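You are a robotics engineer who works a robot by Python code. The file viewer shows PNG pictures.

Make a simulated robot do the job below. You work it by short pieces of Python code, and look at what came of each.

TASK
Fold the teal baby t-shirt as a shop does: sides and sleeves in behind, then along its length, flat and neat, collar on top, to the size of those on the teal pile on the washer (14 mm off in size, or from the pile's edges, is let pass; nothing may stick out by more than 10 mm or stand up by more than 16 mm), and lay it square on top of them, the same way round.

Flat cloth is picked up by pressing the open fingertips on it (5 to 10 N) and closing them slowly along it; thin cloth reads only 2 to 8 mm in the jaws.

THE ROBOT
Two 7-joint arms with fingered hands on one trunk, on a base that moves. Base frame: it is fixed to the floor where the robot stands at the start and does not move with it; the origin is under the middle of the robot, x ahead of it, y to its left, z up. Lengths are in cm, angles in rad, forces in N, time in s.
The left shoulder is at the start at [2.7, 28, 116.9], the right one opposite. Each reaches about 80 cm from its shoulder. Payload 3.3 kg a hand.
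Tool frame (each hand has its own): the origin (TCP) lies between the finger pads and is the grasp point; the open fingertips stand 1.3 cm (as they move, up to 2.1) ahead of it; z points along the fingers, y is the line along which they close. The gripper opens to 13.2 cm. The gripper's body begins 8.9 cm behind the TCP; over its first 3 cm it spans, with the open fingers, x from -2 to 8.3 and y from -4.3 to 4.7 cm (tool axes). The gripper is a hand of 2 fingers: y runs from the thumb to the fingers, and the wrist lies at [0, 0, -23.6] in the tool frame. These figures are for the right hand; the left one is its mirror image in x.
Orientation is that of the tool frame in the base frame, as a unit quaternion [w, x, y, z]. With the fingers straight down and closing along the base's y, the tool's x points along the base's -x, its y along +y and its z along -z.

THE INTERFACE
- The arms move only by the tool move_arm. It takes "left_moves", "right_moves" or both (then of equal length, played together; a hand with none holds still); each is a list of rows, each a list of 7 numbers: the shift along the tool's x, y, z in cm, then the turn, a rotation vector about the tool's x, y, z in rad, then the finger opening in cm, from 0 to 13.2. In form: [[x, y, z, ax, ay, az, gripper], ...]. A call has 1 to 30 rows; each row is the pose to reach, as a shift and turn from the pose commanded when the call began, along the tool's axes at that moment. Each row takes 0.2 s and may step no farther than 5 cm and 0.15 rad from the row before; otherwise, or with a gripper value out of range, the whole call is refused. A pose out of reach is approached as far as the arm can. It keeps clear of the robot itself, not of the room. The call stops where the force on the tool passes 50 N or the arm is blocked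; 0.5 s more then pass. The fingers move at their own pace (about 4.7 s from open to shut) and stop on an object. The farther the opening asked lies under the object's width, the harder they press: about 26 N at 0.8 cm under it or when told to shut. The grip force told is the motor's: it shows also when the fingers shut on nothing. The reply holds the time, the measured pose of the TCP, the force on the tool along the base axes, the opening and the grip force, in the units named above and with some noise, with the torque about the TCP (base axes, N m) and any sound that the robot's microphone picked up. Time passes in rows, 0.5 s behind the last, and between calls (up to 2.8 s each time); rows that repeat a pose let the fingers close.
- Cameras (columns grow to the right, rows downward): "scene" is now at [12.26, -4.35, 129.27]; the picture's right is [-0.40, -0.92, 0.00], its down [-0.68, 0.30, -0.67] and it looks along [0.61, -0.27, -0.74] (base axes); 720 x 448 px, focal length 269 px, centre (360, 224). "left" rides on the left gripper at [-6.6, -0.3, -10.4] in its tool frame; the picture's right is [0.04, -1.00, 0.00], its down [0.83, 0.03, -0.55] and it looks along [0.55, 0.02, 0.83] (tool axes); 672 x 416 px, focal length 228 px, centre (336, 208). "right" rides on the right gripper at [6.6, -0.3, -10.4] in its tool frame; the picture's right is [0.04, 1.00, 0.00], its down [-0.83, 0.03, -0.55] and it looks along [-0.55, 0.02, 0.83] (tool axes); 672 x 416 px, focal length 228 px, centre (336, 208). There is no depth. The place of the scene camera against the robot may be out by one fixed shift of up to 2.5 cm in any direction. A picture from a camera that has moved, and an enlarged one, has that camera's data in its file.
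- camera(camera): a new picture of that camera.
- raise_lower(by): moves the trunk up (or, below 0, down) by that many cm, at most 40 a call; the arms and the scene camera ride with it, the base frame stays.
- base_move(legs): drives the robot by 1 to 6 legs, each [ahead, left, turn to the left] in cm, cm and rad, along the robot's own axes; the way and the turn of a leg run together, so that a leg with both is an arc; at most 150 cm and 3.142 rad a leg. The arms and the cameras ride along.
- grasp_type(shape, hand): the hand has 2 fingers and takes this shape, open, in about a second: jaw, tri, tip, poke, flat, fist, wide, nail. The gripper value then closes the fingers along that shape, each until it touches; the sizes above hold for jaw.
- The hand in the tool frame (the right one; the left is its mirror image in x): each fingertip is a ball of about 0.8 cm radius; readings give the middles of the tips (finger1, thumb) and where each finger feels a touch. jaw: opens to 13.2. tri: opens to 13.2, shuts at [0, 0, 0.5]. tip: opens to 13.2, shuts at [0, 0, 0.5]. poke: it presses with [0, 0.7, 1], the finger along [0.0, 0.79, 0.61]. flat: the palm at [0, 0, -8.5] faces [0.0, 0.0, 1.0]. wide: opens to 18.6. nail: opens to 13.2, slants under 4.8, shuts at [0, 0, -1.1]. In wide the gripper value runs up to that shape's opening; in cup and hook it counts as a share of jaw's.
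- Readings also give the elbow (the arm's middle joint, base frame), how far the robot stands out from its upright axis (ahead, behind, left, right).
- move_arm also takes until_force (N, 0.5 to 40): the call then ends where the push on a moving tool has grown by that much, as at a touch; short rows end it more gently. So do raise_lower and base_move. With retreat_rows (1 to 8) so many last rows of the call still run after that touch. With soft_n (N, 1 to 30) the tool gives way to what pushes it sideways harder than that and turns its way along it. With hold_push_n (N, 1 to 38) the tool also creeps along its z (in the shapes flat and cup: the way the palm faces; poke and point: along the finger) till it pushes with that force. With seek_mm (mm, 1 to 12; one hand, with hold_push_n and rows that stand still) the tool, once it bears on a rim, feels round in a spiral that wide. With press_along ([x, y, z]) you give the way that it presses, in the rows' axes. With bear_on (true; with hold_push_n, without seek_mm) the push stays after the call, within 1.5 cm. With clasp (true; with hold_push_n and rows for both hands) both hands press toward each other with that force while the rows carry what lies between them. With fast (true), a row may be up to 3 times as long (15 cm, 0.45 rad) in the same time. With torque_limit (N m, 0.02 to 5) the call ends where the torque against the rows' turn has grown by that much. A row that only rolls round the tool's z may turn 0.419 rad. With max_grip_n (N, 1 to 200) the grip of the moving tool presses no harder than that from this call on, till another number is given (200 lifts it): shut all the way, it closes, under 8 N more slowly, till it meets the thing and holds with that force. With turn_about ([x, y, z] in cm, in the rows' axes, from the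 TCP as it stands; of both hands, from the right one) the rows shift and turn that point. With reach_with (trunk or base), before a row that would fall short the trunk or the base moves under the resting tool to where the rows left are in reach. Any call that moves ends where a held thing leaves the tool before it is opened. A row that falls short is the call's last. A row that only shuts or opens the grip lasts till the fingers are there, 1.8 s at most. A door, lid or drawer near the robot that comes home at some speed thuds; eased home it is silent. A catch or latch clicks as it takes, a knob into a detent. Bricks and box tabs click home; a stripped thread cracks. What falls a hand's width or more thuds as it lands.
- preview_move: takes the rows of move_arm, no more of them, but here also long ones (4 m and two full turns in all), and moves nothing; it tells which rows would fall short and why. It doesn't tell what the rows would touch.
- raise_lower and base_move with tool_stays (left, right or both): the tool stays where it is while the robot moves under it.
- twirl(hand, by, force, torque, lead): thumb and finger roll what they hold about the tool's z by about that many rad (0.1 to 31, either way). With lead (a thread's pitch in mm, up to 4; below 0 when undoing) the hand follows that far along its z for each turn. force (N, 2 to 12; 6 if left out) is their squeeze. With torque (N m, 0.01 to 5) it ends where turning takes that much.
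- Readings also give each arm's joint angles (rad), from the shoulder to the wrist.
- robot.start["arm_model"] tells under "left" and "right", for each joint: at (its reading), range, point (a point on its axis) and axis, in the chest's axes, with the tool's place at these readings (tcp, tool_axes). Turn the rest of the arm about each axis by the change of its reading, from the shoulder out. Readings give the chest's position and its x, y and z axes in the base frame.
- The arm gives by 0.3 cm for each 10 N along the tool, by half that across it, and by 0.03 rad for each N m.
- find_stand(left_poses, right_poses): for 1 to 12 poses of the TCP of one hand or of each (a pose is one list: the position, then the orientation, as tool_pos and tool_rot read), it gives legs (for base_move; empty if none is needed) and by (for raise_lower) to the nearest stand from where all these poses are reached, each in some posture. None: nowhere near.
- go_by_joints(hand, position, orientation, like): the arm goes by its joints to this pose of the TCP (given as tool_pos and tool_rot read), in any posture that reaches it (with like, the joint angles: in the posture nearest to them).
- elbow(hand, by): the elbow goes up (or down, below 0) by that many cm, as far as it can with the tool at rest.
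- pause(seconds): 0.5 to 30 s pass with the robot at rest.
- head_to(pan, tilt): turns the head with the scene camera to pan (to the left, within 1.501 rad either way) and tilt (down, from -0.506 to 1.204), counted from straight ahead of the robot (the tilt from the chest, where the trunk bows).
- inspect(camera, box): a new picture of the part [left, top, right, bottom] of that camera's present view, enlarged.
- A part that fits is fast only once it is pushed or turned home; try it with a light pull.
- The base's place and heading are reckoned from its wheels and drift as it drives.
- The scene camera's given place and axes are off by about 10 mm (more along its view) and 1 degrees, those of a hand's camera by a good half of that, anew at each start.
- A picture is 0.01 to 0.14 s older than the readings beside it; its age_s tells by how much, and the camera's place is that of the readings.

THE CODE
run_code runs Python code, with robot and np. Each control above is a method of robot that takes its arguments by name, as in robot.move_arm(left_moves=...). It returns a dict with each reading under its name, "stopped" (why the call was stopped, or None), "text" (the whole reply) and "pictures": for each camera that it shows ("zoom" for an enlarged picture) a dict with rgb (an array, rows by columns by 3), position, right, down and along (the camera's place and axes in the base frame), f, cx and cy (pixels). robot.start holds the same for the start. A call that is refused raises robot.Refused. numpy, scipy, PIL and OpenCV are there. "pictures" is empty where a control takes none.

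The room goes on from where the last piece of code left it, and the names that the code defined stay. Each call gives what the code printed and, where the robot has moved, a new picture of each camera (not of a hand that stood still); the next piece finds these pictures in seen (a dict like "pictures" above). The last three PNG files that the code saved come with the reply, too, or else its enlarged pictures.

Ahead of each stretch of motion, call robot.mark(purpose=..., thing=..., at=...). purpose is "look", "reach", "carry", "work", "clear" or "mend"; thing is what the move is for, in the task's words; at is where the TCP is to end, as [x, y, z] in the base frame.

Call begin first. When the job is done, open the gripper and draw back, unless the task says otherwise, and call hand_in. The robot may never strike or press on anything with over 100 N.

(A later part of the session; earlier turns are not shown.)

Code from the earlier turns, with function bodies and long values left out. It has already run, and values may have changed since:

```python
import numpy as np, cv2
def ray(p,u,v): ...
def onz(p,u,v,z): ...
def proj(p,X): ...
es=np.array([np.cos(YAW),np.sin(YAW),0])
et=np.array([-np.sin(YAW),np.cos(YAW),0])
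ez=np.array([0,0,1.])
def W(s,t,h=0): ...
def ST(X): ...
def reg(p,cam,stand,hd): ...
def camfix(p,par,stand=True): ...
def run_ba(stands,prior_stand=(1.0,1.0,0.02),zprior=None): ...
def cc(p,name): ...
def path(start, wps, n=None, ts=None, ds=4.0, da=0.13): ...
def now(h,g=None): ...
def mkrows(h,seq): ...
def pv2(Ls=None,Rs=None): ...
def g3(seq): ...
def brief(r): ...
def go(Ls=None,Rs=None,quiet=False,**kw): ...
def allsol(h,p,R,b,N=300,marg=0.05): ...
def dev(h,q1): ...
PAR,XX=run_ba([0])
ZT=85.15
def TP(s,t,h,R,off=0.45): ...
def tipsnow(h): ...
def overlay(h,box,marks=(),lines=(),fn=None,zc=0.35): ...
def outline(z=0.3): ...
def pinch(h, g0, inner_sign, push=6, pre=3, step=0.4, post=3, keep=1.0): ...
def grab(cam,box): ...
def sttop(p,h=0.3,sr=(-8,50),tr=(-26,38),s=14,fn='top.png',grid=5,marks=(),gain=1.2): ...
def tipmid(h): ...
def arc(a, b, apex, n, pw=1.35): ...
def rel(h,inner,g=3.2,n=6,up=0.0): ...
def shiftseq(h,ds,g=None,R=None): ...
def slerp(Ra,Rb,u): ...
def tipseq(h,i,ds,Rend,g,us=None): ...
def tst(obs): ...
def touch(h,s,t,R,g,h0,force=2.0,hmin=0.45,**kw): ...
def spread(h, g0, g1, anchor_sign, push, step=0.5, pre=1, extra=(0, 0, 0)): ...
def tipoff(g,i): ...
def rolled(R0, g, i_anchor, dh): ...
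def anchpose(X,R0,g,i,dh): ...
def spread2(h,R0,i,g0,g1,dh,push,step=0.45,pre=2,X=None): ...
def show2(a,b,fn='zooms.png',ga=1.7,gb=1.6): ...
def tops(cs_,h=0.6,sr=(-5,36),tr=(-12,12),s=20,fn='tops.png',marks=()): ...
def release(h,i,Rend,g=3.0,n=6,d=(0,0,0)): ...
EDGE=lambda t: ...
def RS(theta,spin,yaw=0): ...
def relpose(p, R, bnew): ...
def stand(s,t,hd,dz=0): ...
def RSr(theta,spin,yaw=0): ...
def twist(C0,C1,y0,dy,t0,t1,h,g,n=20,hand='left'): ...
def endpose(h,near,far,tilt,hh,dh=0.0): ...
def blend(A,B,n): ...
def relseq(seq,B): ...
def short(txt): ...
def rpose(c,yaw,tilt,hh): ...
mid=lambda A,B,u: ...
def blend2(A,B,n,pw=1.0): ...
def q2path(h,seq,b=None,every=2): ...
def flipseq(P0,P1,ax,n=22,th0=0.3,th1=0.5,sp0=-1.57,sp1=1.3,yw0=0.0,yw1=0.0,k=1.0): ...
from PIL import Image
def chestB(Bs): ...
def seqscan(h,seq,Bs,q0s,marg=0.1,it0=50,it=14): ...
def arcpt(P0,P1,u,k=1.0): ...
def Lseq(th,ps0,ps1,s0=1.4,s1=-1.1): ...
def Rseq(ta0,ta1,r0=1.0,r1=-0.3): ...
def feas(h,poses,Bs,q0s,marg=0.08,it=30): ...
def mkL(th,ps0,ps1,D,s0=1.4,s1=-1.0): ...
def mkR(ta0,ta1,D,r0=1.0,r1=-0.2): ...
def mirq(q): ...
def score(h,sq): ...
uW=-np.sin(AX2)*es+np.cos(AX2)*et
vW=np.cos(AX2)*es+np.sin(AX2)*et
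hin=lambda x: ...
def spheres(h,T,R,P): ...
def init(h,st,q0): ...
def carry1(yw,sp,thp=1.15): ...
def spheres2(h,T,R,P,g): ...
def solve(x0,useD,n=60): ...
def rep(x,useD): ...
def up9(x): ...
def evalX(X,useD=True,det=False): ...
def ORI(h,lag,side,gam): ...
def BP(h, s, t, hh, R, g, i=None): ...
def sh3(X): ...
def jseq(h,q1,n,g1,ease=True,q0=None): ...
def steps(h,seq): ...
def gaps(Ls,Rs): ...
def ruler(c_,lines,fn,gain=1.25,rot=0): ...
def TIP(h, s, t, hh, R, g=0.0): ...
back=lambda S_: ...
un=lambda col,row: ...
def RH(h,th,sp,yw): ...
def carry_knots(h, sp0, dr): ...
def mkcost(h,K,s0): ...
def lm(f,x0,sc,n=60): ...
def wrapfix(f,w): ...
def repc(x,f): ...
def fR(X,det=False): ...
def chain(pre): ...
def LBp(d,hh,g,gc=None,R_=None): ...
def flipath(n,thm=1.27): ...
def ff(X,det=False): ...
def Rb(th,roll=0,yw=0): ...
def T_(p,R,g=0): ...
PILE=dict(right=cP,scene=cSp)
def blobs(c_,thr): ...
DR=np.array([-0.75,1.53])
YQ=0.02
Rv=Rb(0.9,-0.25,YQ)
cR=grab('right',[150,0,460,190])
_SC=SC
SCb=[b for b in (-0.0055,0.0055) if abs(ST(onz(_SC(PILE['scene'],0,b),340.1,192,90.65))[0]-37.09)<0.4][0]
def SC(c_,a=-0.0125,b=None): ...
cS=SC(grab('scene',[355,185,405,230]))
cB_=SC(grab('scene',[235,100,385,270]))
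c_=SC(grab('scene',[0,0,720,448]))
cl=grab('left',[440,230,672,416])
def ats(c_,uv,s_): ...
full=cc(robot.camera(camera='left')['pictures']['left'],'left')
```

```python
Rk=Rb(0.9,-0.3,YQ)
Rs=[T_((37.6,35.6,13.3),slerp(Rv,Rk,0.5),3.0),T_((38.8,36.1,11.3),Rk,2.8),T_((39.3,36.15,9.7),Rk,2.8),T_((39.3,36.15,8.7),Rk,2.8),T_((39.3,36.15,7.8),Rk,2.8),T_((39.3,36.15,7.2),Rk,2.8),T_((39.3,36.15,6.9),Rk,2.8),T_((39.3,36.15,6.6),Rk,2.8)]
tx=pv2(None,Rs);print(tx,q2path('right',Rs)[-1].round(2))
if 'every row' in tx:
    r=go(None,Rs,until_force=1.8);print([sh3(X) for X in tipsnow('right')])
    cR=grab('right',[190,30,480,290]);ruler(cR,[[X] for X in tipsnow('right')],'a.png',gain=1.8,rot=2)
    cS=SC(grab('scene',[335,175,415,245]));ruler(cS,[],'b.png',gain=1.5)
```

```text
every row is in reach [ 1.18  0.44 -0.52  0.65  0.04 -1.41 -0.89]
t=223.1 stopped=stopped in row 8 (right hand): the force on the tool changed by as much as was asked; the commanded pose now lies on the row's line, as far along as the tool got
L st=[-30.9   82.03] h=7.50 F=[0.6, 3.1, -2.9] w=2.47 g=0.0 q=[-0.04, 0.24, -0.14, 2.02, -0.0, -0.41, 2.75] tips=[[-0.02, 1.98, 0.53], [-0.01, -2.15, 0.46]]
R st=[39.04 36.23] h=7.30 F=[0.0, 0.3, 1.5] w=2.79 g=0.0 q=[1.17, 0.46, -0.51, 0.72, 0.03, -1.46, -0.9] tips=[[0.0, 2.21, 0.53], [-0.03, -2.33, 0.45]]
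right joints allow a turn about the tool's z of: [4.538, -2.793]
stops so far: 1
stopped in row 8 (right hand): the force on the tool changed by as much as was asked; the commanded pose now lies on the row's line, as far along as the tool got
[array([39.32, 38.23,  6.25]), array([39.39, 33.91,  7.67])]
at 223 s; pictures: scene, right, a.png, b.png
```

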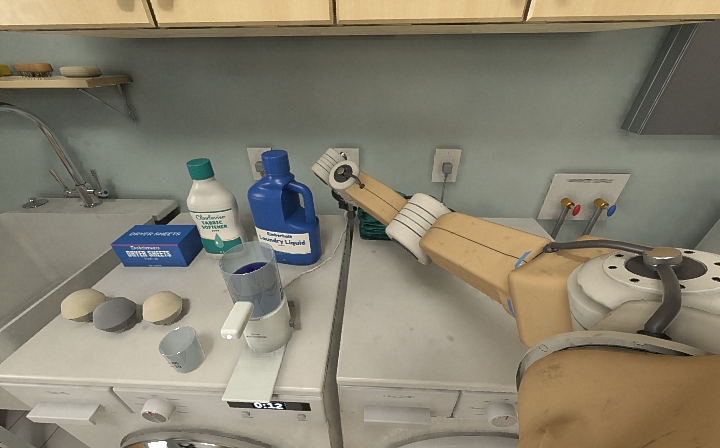

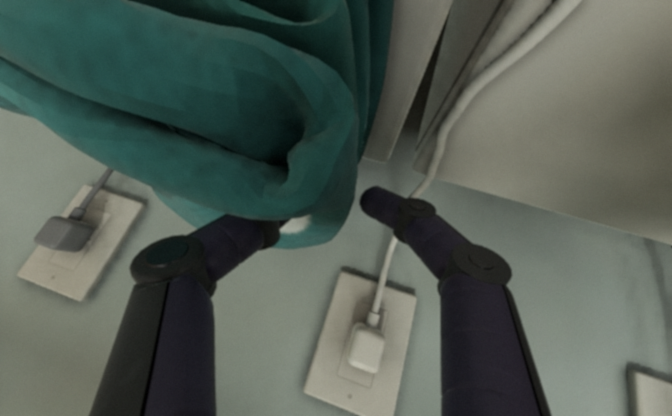

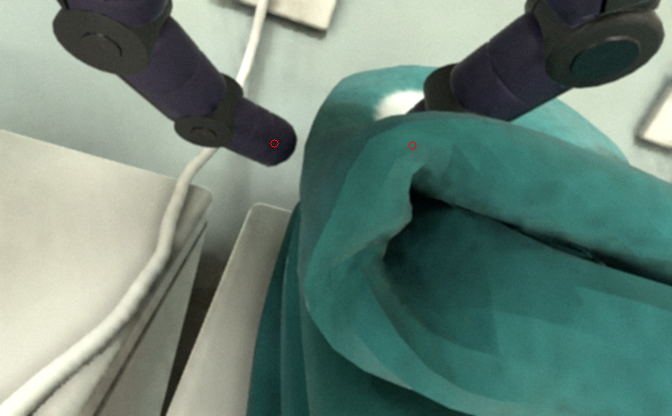

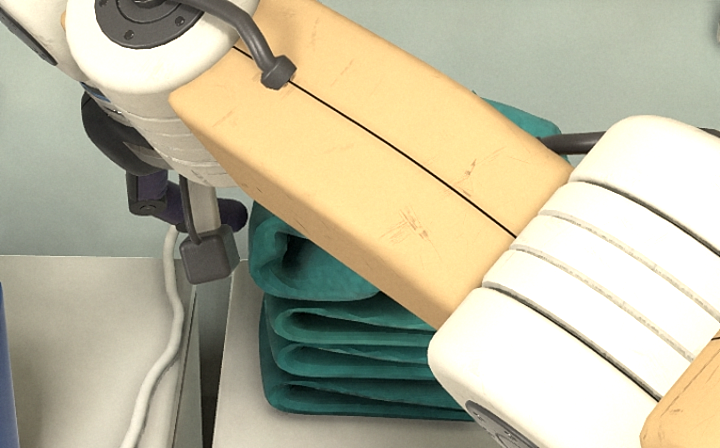

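```python
Rs=[T_((39.35,t_,h_),Rk,g_) for t_,h_,g_ in [(35.95,7.05,2.4),(35.85,7.15,2.0),(35.8,7.3,1.6),(35.8,7.45,1.25),(35.8,7.6,0),(35.8,7.7,0),(35.8,7.75,0),(35.8,7.75,0)]]
r=go(None,Rs,max_grip_n=20);print([sh3(X) for X in tipsnow('right')])
cR=grab('right',[190,30,480,290]);ruler(cR,[[X] for X in tipsnow('right')],'a.png',gain=1.8,rot=2)
```

```text
t=225.5 stopped=None
L st=[-30.89  82.02] h=7.50 F=[0.7, 3.0, -2.9] w=2.47 g=0.0 q=[-0.04, 0.24, -0.14, 2.02, -0.0, -0.41, 2.75] tips=[[-0.02, 1.98, 0.53], [-0.01, -2.15, 0.46]]
R st=[39.09 35.85] h=8.02 F=[-0.1, -0.1, 0.4] w=1.18 g=20.1 q=[1.16, 0.48, -0.5, 0.75, 0.02, -1.48, -0.9] tips=[[-0.02, 0.83, 0.16], [-0.08, -1.05, 0.3]]
right joints allow a turn about the tool's z of: [4.538, -2.793]
stops so far: 1
[array([39.19, 36.61,  7.67]), array([39.37, 34.79,  8.15])]
at 226 s; pictures: scene, right, a.png
```

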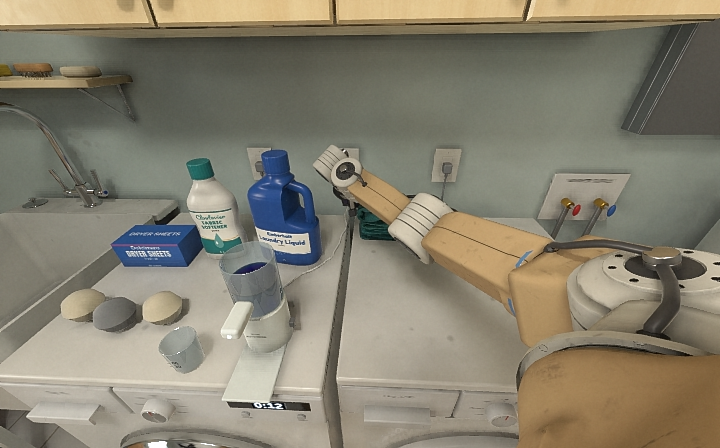

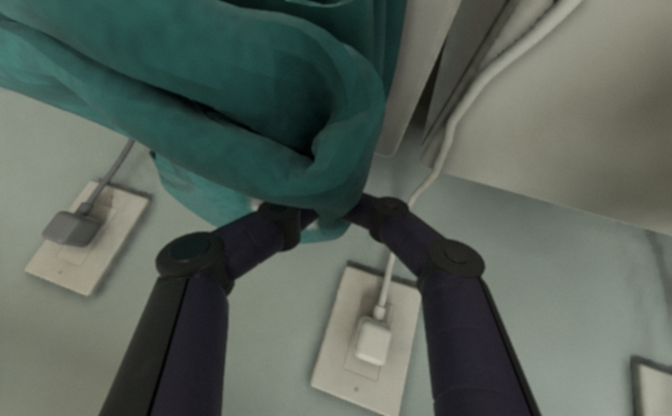

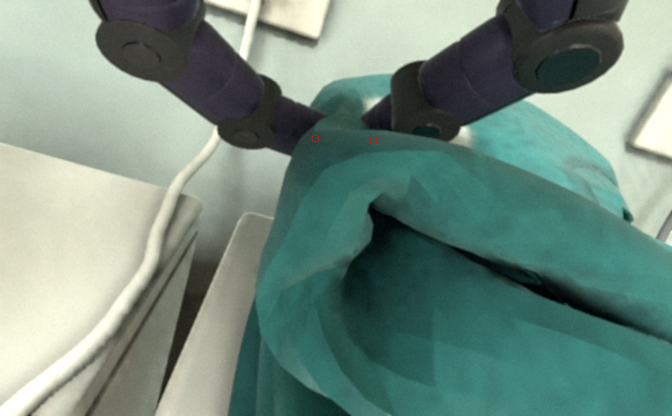

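```python
wps=[TIP('right',39.2,34.3,12.5,Rb(0.9,-0.22,YQ)),TIP('right',39.2,29.5,19.5,Rb(0.92,-0.1,YQ)),TIP('right',39.2,24,25.5,Rb(0.92,0,YQ))]
Rs=path(now('right',0.0),wps,n=14);tx=pv2(None,Rs);print(tx,q2path('right',Rs)[[4,9,13]].round(2))
if 'every row' in tx:
    robot.mark(purpose='mend',thing='folded teal baby t-shirt',at=wps[-1][0].round(1).tolist())
    r=go(None,Rs);print(tipmid('right'))
    cS=SC(grab('scene',[340,120,460,250]));ruler(cS,[],'b.png',gain=1.5)
    cR=grab('right',[150,0,520,280]);ruler(cR,[],'a.png',gain=1.8,rot=2)
```

```text
every row is in reach [[ 1.12  0.55 -0.27  1.03 -0.02 -1.65 -0.98]
 [ 1.12  0.61 -0.03  1.21 -0.06 -1.79 -1.11]
 [ 1.16  0.65  0.12  1.28 -0.08 -1.87 -1.21]]
t=229.4 stopped=None
L st=[-30.86  82.02] h=7.50 F=[0.4, 3.1, -2.7] w=2.47 g=0.1 q=[-0.04, 0.24, -0.14, 2.01, -0.0, -0.41, 2.75] tips=[[-0.02, 1.98, 0.53], [-0.01, -2.15, 0.46]]
R st=[39.09 24.06] h=25.74 F=[0.2, 0.0, -0.3] w=1.10 g=20.4 q=[1.18, 0.65, 0.13, 1.28, -0.11, -1.89, -1.2] tips=[[0.02, 0.79, 0.27], [-0.02, -1.02, 0.27]]
right joints allow a turn about the tool's z of: [5.411, -2.793]
stops so far: 1
[39.25792653 23.95001672 25.524309  ]
at 230 s; pictures: scene, right, b.png, a.png
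```

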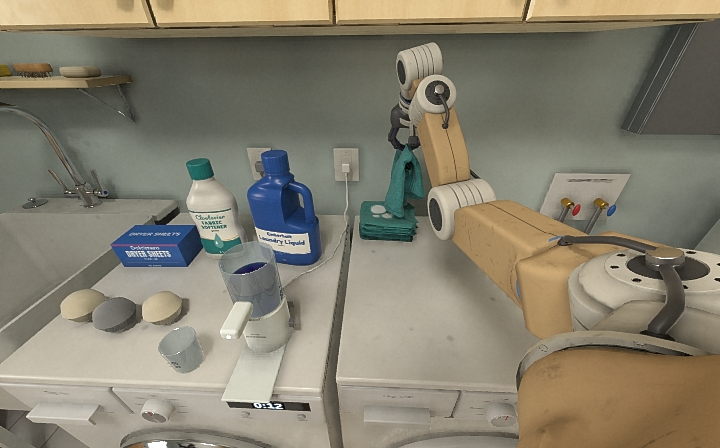

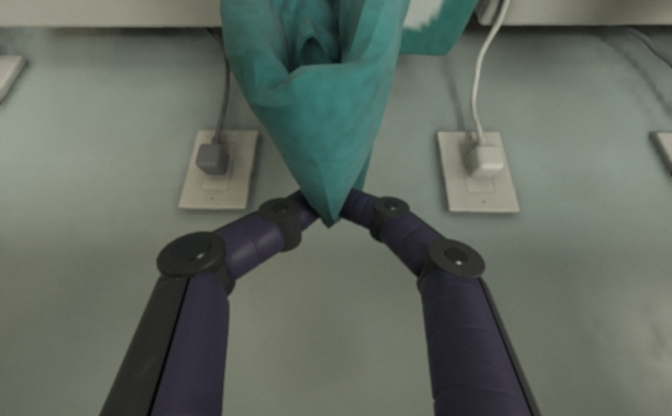

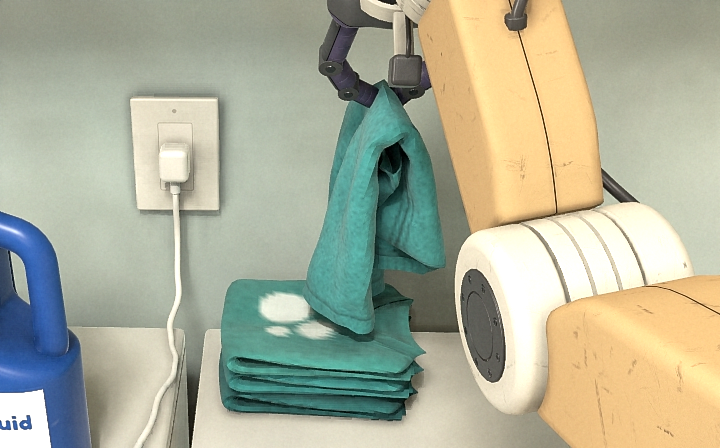

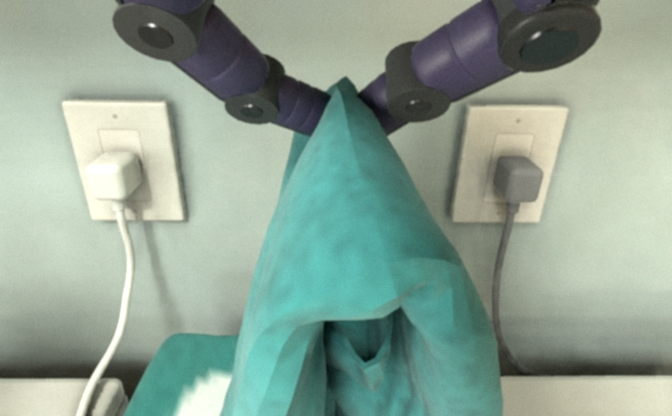

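```python
cS=SC(grab('scene',[378,160,434,228]));ruler(cS,[],'b.png',gain=1.7)
cR=grab('right',[215,0,420,110]);ruler(cR,[],'a.png',gain=2.0,rot=2)
```

```text
at 231 s; pictures: b.png, a.png
```

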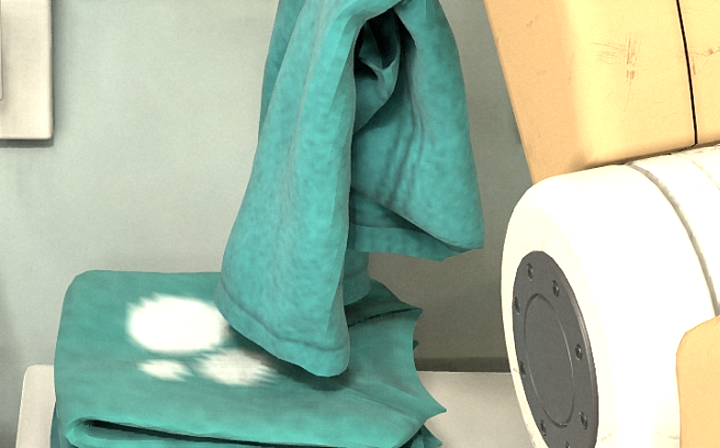

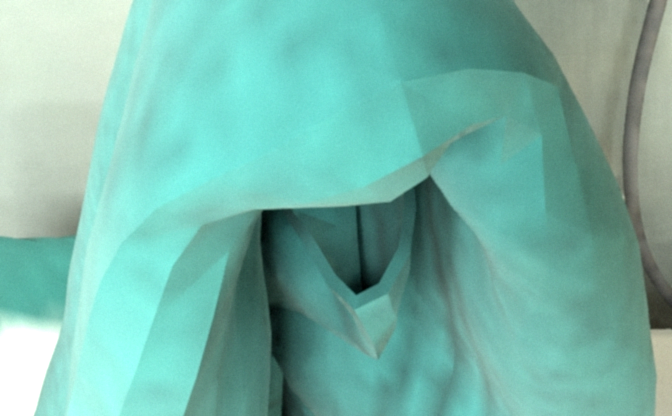

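```python
wps=[TIP('right',39.1,17.5,25.0,Rb(0.9,0,YQ)),TIP('right',39.1,14.3,22.5,Rb(0.9,0,YQ)),TIP('right',39.1,15.5,19.5,Rb(0.9,0,YQ)),TIP('right',39.1,21,16.2,Rb(0.9,-0.1,YQ)),TIP('right',39.1,26.5,12.5,Rb(0.9,-0.22,YQ))]
Rs=path(now('right',0.0),wps,n=20);tx=pv2(None,Rs);print(tx,q2path('right',Rs)[[4,9,14,19]].round(2),steps('right',Rs))
if 'every row' in tx:
    robot.mark(purpose='carry',thing='folded teal baby t-shirt',at=W(39.1,35.2,8.2).round(1).tolist())
    r=go(None,Rs);print(tipmid('right'))
    cS=SC(grab('scene',[345,165,455,255]));ruler(cS,[],'b.png',gain=1.5)
    cR=grab('right',[0,0,520,300]);ruler(cR,[],'a.png',gain=1.8,rot=2)
```

```text
every row is in reach [[ 1.04  0.69  0.35  1.43 -0.13 -1.91 -1.33]
 [ 0.85  0.66  0.49  1.5  -0.12 -1.83 -1.37]
 [ 0.82  0.65  0.24  1.43 -0.1  -1.76 -1.2 ]
 [ 0.9   0.64 -0.1   1.25 -0.07 -1.68 -1.02]] (np.float64(1.54), np.float64(0.024))
t=235.7 stopped=None
L st=[-30.86  82.  ] h=7.51 F=[0.3, 3.0, -3.0] w=2.47 g=0.2 q=[-0.04, 0.24, -0.14, 2.01, -0.0, -0.41, 2.75] tips=[[-0.02, 1.98, 0.53], [-0.01, -2.15, 0.46]]
R st=[38.96 26.68] h=12.63 F=[0.2, -0.1, 0.0] w=1.08 g=19.7 q=[0.89, 0.65, -0.07, 1.28, -0.1, -1.7, -1.02] tips=[[0.02, 0.79, 0.27], [-0.08, -1.1, 0.35]]
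right joints allow a turn about the tool's z of: [6.283, -3.491]
stops so far: 1
[39.17735072 26.49067069 12.44383916]
at 236 s; pictures: scene, right, b.png, a.png
```

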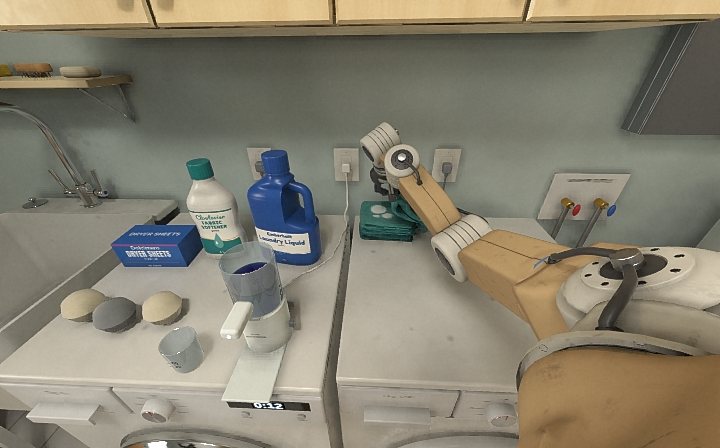

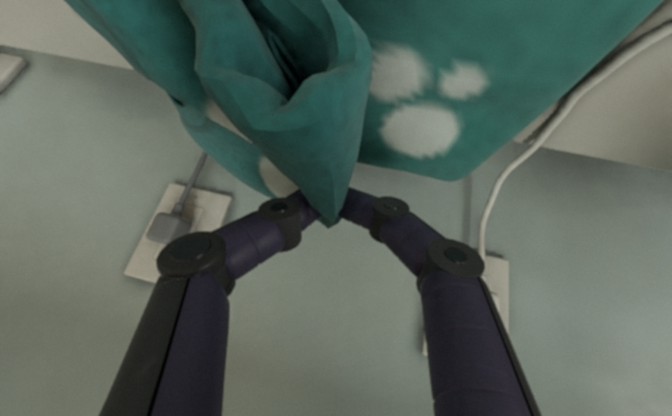

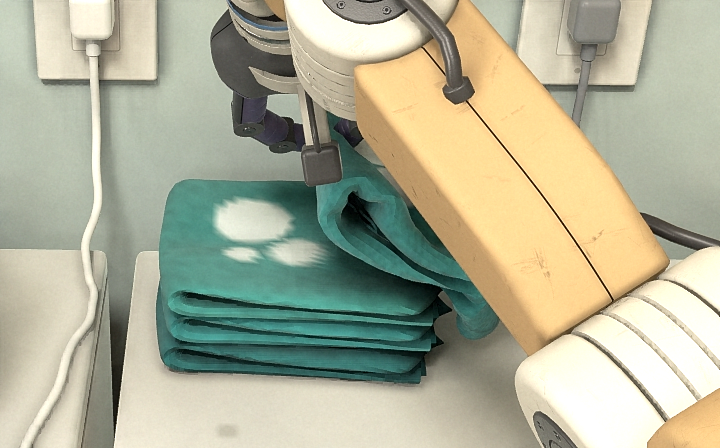

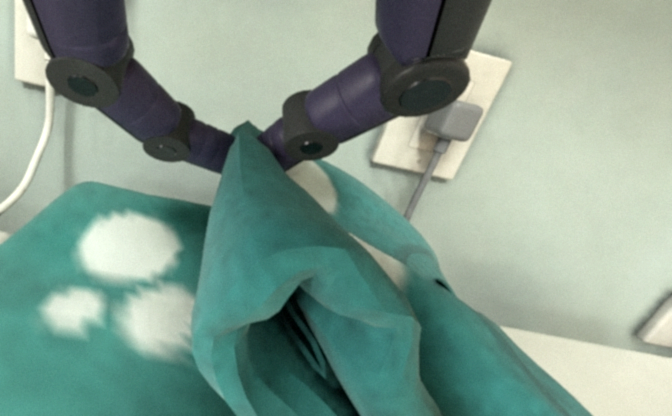

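```python
wps=[TIP('right',39.1,28.3,9.9,Rb(0.88,-0.3,YQ)),TIP('right',39.1,30.3,8.2,Rb(0.86,-0.38,YQ)),TIP('right',39.1,33.2,7.8,Rb(0.86,-0.36,YQ))]
Rs=path(now('right',0.0),wps,n=11);tx=pv2(None,Rs);print(tx,q2path('right',Rs)[-1].round(2),sh3(Rs[-1][0]-23.6*Rs[-1][1][:,2]))
if 'every row' in tx:
    r=go(None,Rs);print(tipmid('right'))
    cS=SC(grab('scene',[345,165,455,255]));ruler(cS,[],'b.png',gain=1.5)
    cR=grab('right',[0,0,520,300]);ruler(cR,[],'a.png',gain=1.8,rot=2)
```

```text
every row is in reach [ 1.08  0.54 -0.53  0.89 -0.03 -1.52 -0.85] [23.48 39.43 24.8 ]
t=238.8 stopped=None
L st=[-30.89  82.03] h=7.50 F=[0.3, 2.7, -3.0] w=2.47 g=0.1 q=[-0.04, 0.24, -0.14, 2.02, -0.0, -0.41, 2.75] tips=[[-0.02, 1.98, 0.53], [-0.01, -2.15, 0.46]]
R st=[38.83 33.43] h=7.97 F=[0.5, -0.7, 0.7] w=1.06 g=19.6 q=[1.08, 0.55, -0.52, 0.91, -0.04, -1.55, -0.85] tips=[[0.02, 0.79, 0.27], [-0.08, -1.1, 0.35]]
right joints allow a turn about the tool's z of: [5.061, -3.142]
stops so far: 1
[39.05420039 33.21028583  7.82160663]
at 239 s; pictures: scene, right, b.png, a.png
```

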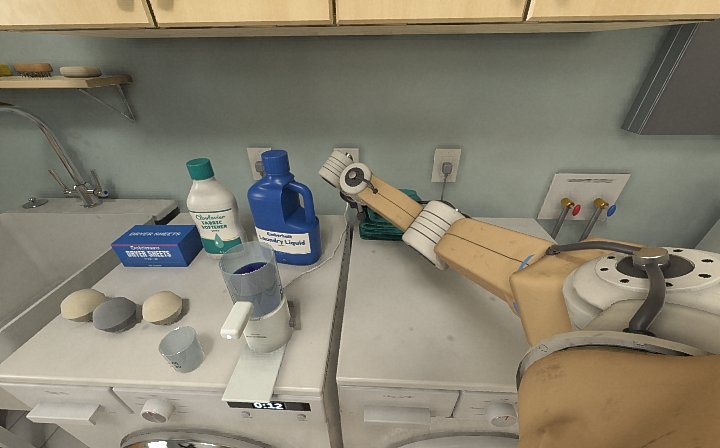

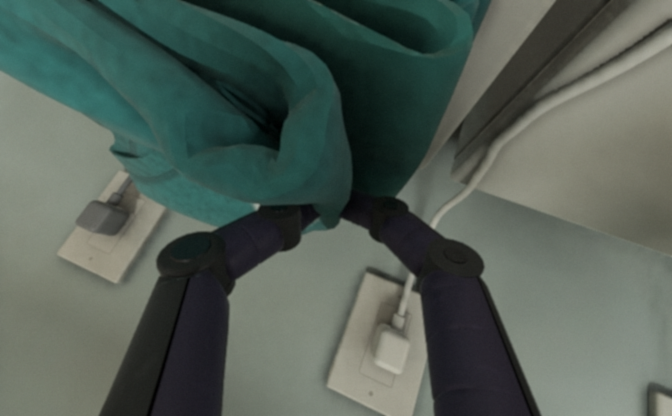

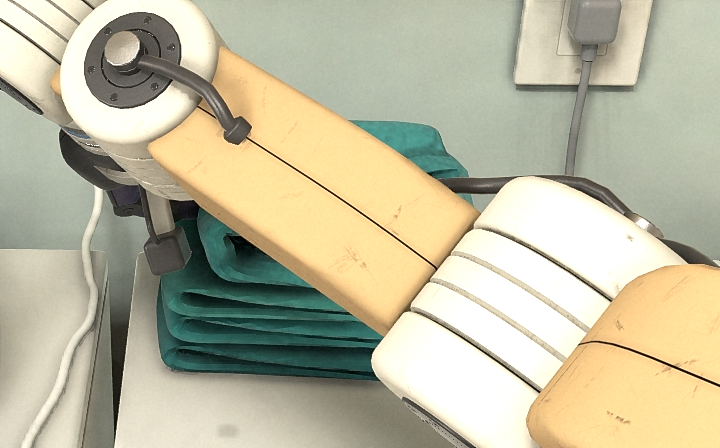

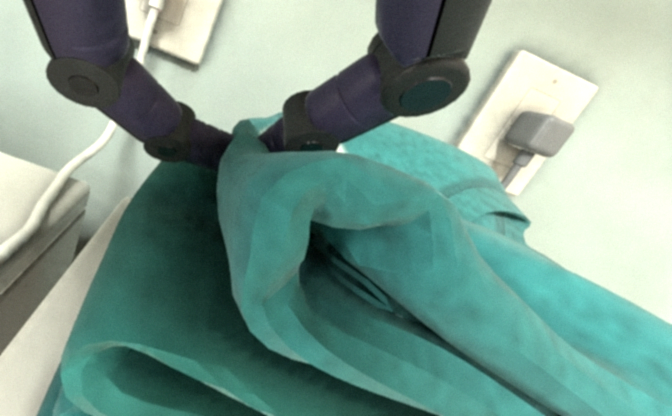

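```python
cS=SC(grab('scene',[385,180,430,215]));ruler(cS,[[W(46.4,t,5.5) for t in (19,36)]],'b.png',gain=1.5)
cR=grab('right',[70,100,350,250]);ruler(cR,[],'a.png',gain=1.7,rot=2)
print(sh3(cR['position']))
```

```text
[27.76 34.4  11.19]
at 239 s; pictures: b.png, a.png
```

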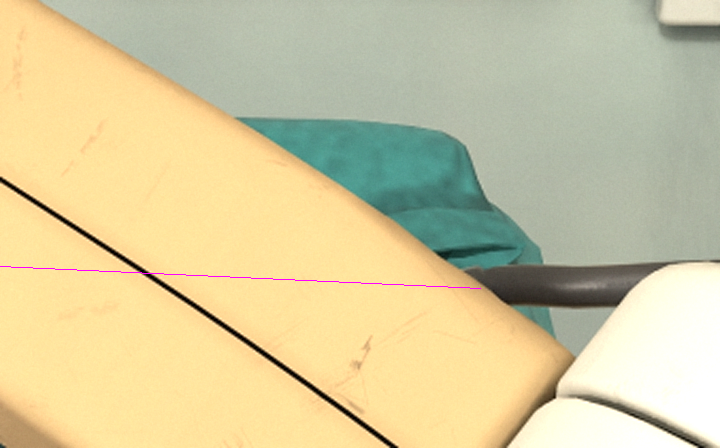

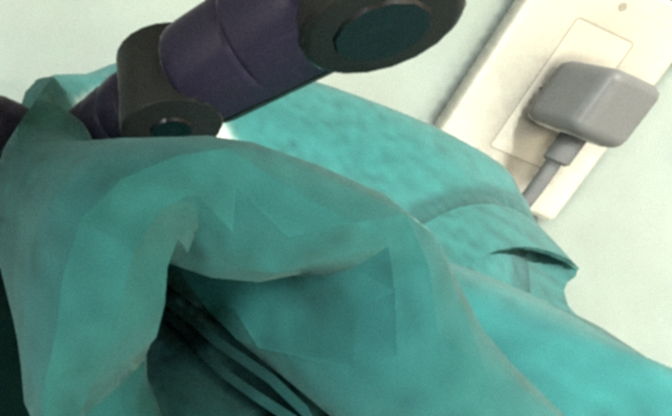

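```python
print('neckF',tst([(cS,520,245),(cR,577,268)]),'shF',tst([(cS,460,140),(cR,500,165)]))
c1=SC(grab('scene',[345,195,395,245]));ruler(c1,[],'b.png',gain=1.6);c2=cc(seen['right'],'right')
for uv in [(340,100),(325,58),(270,25),(200,5)]: print(uv,[sh3(onz(c2,*uv,ZT+h_)).tolist() for h_ in (6,7,8)])
print('pile',[sh3(onz(c2,*uv,ZT+5.0)).tolist() for uv in [(470,40),(430,55),(445,110)]])
```

```text
neckF (array([65.57, 21.58, -0.87]), array([5.92, 5.92])) shF (array([71.46, 17.03, -4.53]), array([1.93, 1.93]))
(340, 100) [[33.97, 32.74, 6.0], [32.77, 33.06, 7.0], [31.57, 33.38, 8.0]]
(325, 58) [[32.64, 32.2, 6.0], [31.7, 32.63, 7.0], [30.76, 33.05, 8.0]]
(270, 25) [[32.27, 30.64, 6.0], [31.4, 31.37, 7.0], [30.53, 32.09, 8.0]]
(200, 5) [[32.42, 28.5, 6.0], [31.52, 29.63, 7.0], [30.62, 30.77, 8.0]]
pile [[31.73, 35.51, 5.0], [32.37, 34.81, 5.0], [33.88, 36.04, 5.0]]
at 239 s; pictures: b.png
```

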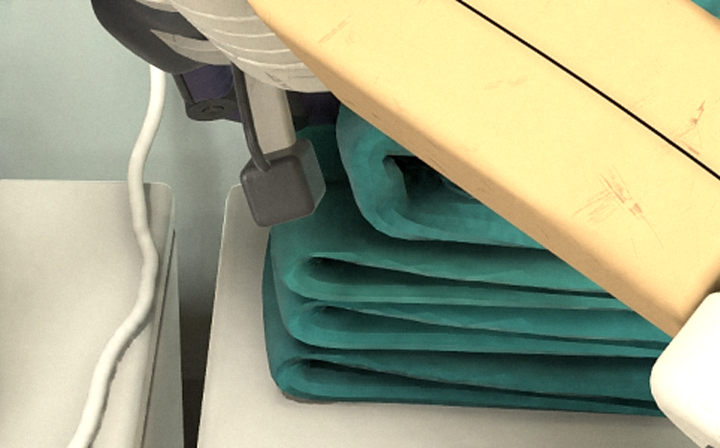

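```python
r2=lambda x,y:(671-x,415-y)
print('neckF',tst([(cS,520,245),(cR,*r2(577,268))]),tst([(cS,540,250),(cR,*r2(577,268))]),'shF',tst([(cS,460,140),(cR,*r2(500,165))]))
for s_ in (42,44,46): print(s_,ats(cS,(460,140),s_),ats(cS,(250,118),s_),ats(cR,r2(500,165),s_),ats(cR,r2(577,268),s_),ats(cS,(540,250),s_))
```

```text
neckF (array([41.38, 18.74,  9.41]), array([0.05, 0.05])) (array([41.7 , 18.27,  9.27]), array([0.16, 0.16])) shF (array([43.62, 20.2 , 11.02]), array([0.09, 0.09]))
42 [42.   20.31 11.72] [42.   25.19 12.06] [42.   21.71 11.1 ] [42.   18.07  9.37] [42.   18.17  8.94]
44 [44.   20.12 10.76] [44.   25.13 11.11] [44.   19.93 11.09] [44.   15.77  9.12] [44.   17.92  7.9 ]
46 [46.   19.93  9.8 ] [46.   25.07 10.16] [46.   18.15 11.08] [46.   13.48  8.86] [46.   17.67  6.86]
at 239 s; pictures: none, as the robot has not moved
```

```python
Rr=Rb(0.86,-0.32,YQ)
a=TIP('right',39.1,34.7,7.7,Rr)
Rs=blend(now('right',0.0),a,3)
for k in range(1,5): Rs.append((a[0]+et*0.2*k+ez*0.1*k,Rr,3.2))
e=Rs[-1][0]
Rs+=[(e+ez*1.2-0.4*es,Rr,3.2),(e+ez*3.2-1.2*es,Rr,3.2)]
Rv=RH('right',0.6,-4.5,0.45)
Rs+=path(Rs[-1],[T_((37.3,30,15.5),slerp(Rr,Rv,0.3),3.2),T_((36.5,19,15.5),slerp(Rr,Rv,0.75),3.2),T_((36.5,12.5,11.5),Rv,3.2)],n=16,ts=[0.3,0.72,1])
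tx=pv2(None,Rs);print(tx,steps('right',Rs),q2path('right',Rs)[-1].round(2))
if 'every row' in tx and steps('right',Rs)[1]<0.149:
    robot.mark(purpose='clear',thing='folded teal baby t-shirt',at=Rs[-1][0].round(1).tolist())
    r=go(None,Rs);print(tipmid('right'))
    cS=SC(grab('scene',[350,175,430,245]));ruler(cS,[],'b.png',gain=1.5)
    cR=grab('right',[200,130,540,416]);ruler(cR,[],'a.png',gain=1.7,rot=3)
```

```text
every row is in reach (np.float64(2.15), np.float64(0.102)) [ 1.09  0.35  1.72  1.63 -1.45 -1.7  -2.98]
t=245.1 stopped=None
L st=[-30.87  82.  ] h=7.51 F=[0.6, 2.8, -2.7] w=2.47 g=0.1 q=[-0.04, 0.24, -0.14, 2.01, -0.0, -0.41, 2.75] tips=[[-0.02, 1.98, 0.53], [-0.01, -2.15, 0.46]]
R st=[36.3  12.34] h=11.61 F=[0.2, -0.1, 0.2] w=3.14 g=0.0 q=[1.13, 0.36, 1.76, 1.63, -1.46, -1.72, -3.02] tips=[[0.04, 2.39, 0.56], [-0.01, -2.52, 0.52]]
right joints allow a turn about the tool's z of: [6.283, 0.0]
stops so far: 1
[36.74408448 12.52154325 11.35745212]
at 245 s; pictures: scene, right, b.png, a.png
```

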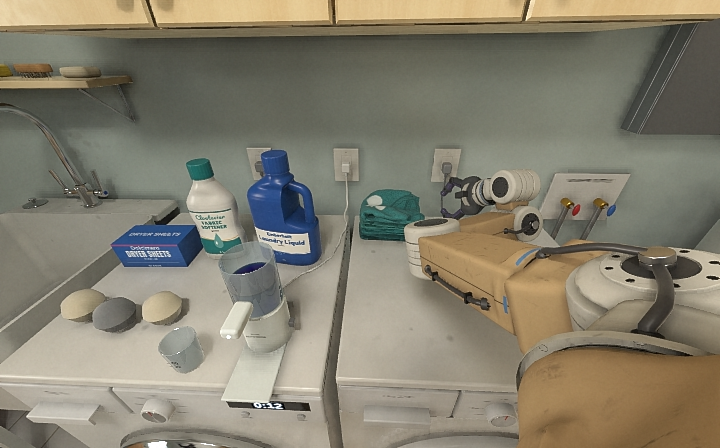

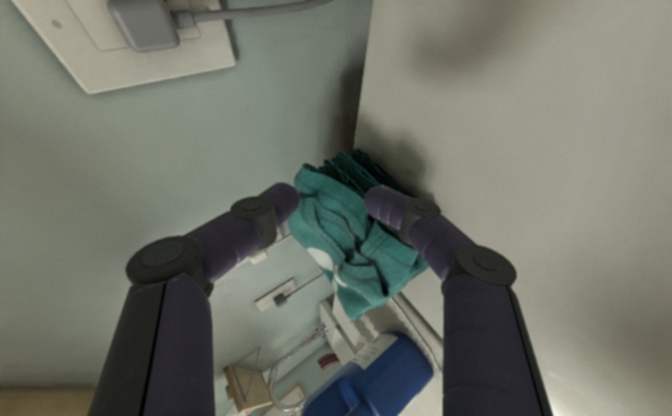

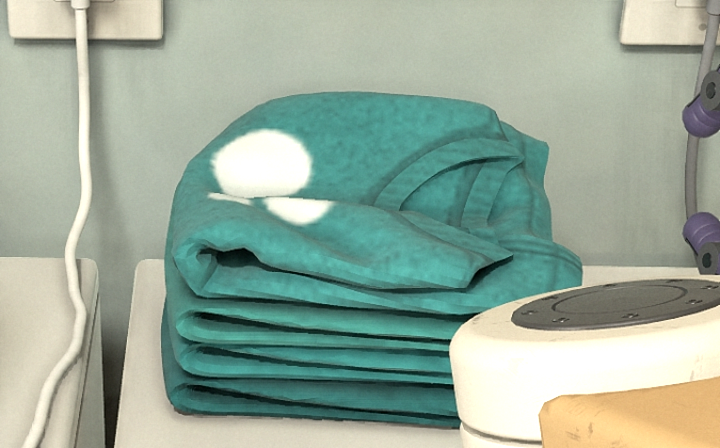

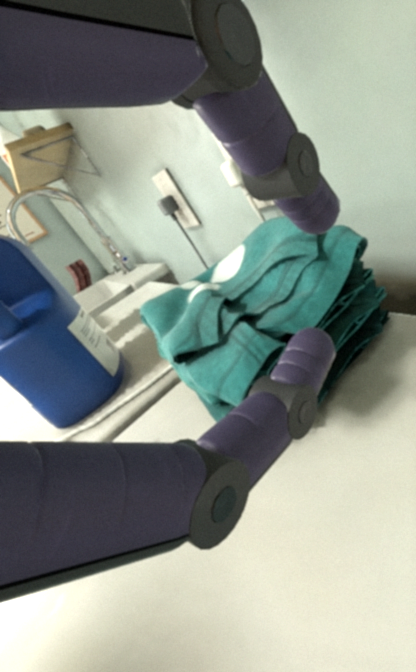

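```python
cR=grab('right',[280,140,440,330])
def upright(c_,fn,gain=1.6,marks=()):
    a=np.degrees(np.arctan2(-np.array(c_['right'])[2],-np.array(c_['down'])[2]))
    Image.fromarray(np.clip(c_['rgb']*gain,0,255).astype('u1')).save(fn);return a
print(upright(cR,'a.png'),sh3(cR['position']))
cS=SC(grab('scene',[356,182,422,232]));ruler(cS,[],'b.png',gain=1.5)
def level(c_,X,f=1500,size=(900,600),gain=1.7):
    # re-render a picture as seen by a level camera at the same place, looking at X
    al=X-c_['position'];al/=np.linalg.norm(al);ri=np.cross(al,ez);ri/=np.linalg.norm(ri);dn=np.cross(al,ri)
    u,v=np.meshgrid(np.arange(size[0])+.5-size[0]/2,np.arange(size[1])+.5-size[1]/2);D=al*f+u[...,None]*ri+v[...,None]*dn;z=D@c_['along']
    im=cv2.remap(np.ascontiguousarray(c_['rgb']),(c_['cx']+c_['f']*(D@c_['right'])/z-.5).astype('f4'),(c_['cy']+c_['f']*(D@c_['down'])/z-.5).astype('f4'),cv2.INTER_CUBIC)
    return dict(rgb=im,position=c_['position'],right=ri,down=dn,along=al,f=f,cx=size[0]/2,cy=size[1]/2)
cV=level(cR,W(39,23,7.5),f=1100);ruler(cV,[],'a.png',gain=1.7)
```

```text
118.13903082214745 [31.06  3.07 15.99]
at 245 s; pictures: b.png, a.png
```

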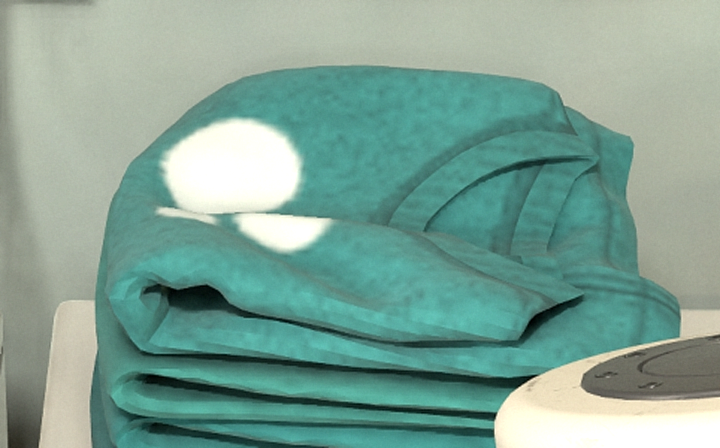

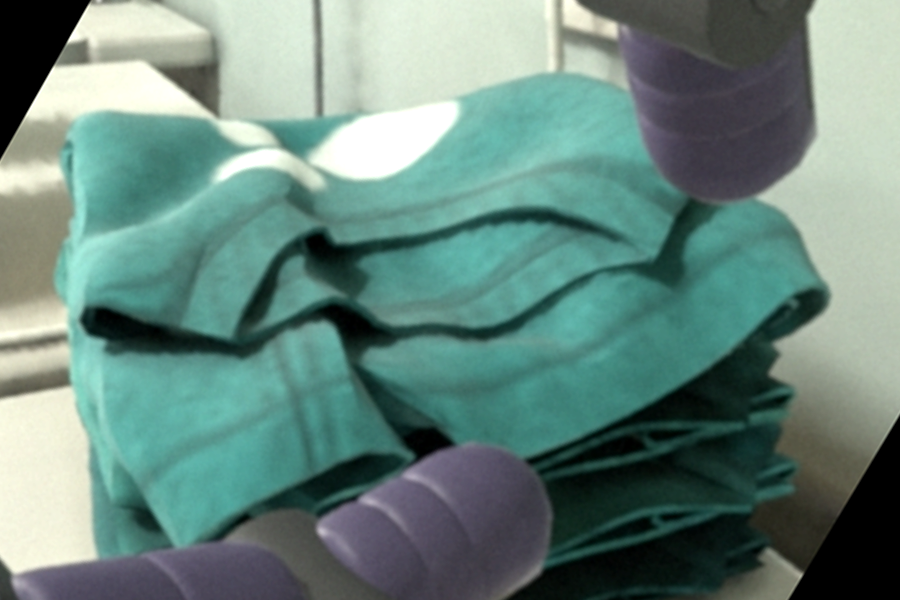

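```python
for uv in [(107,290),(105,235),(115,190),(132,160)]: print(uv,[sh3(onz(cS,*uv,ZT+h_)).tolist() for h_ in (7,8)])
for nm,a,b in [('neckN',(584,294),(238,340)),('shN',(519,340),(85,318)),('neckF',(598,160),(657,260)),('hemF',(633,143),(828,295)),('small paw',(186,214),(247,135)),('big paw',(230,165),(385,140))]:
    print(nm,*tst([(cS,*a),(cV,*b)]))
print('hemN',[sh3(onz(cV,180,545,ZT+h_)).tolist() for h_ in (5,5.5,6)],'hem mid',[sh3(onz(cV,545,450,ZT+h_)).tolist() for h_ in (5.8,6.3)],ats(cS,(680,315),34),ats(cS,(637,260),40))
ruler(cS,[[W(*(sh3(XX[k])+[DR[0],DR[1],0]))] for k in ('foldN','shN','neckN','foldN3')],'b.png',gain=1.5)
```

```text
(107, 290) [[34.73, 35.84, 7.0], [33.07, 35.63, 8.0]]
(105, 235) [[38.32, 36.34, 7.0], [36.57, 36.11, 8.0]]
(115, 190) [[41.51, 36.37, 7.0], [39.68, 36.15, 8.0]]
(132, 160) [[43.79, 36.03, 7.0], [41.91, 35.81, 8.0]]
neckN [34.07 20.67  8.24] [0.09 0.09]
shN [31.62 22.77  8.09] [0.23 0.23]
neckF [41.94 19.89  8.91] [0.12 0.12]
hemF [44.82 18.47  8.23] [0.2 0.2]
small paw [36.98 33.48  8.83] [0.11 0.11]
big paw [40.7  32.31  8.67] [0.05 0.05]
hemN [[32.7, 19.86, 5.0], [32.62, 19.1, 5.5], [32.55, 18.33, 6.0]] hem mid [[39.42, 19.24, 5.8], [39.01, 18.45, 6.3]] [34.   17.62  7.59] [40.   18.41  6.06]
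at 245 s; pictures: b.png
```

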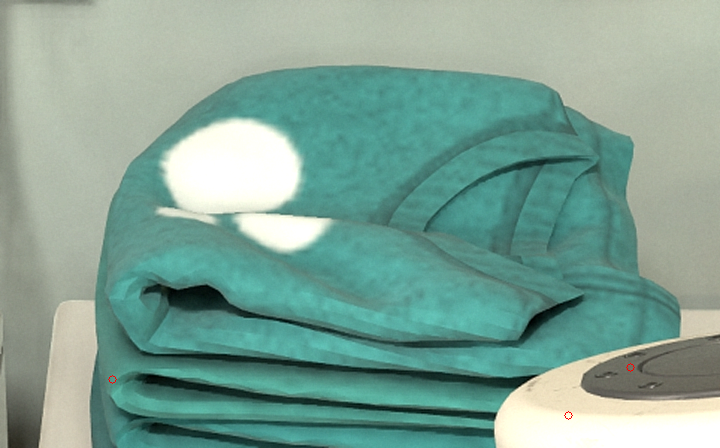

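```python
print(es,et,W(0,0,0),uW,vW)
```

```text
[0.99638967 0.08489768 0.        ] [-0.08489768  0.99638967  0.        ] [ 45.33  -17.085  85.15 ] [-0.21334743  0.97697639  0.        ] [0.97697639 0.21334743 0.        ]
at 245 s; pictures: none, as the robot has not moved
```

```python
a=robot.camera(camera='scene')['pictures']['scene'];Image.fromarray(a['rgb']).resize((1440,896),Image.BICUBIC).save('a.png')
b=robot.camera(camera='right')['pictures']['right'];Image.fromarray(b['rgb']).resize((1344,832),Image.BICUBIC).save('b.png')
u=proj(a,W(39,28,7));print(u)
z=grab('scene',[int(u[0]-60),int(u[1]-38),int(u[0]+60),int(u[1]+38)]);Image.fromarray(z['rgb']).save('c.png')
```

```text
[389.2512793  220.35760998]
at 245 s; pictures: a.png, b.png, c.png
```

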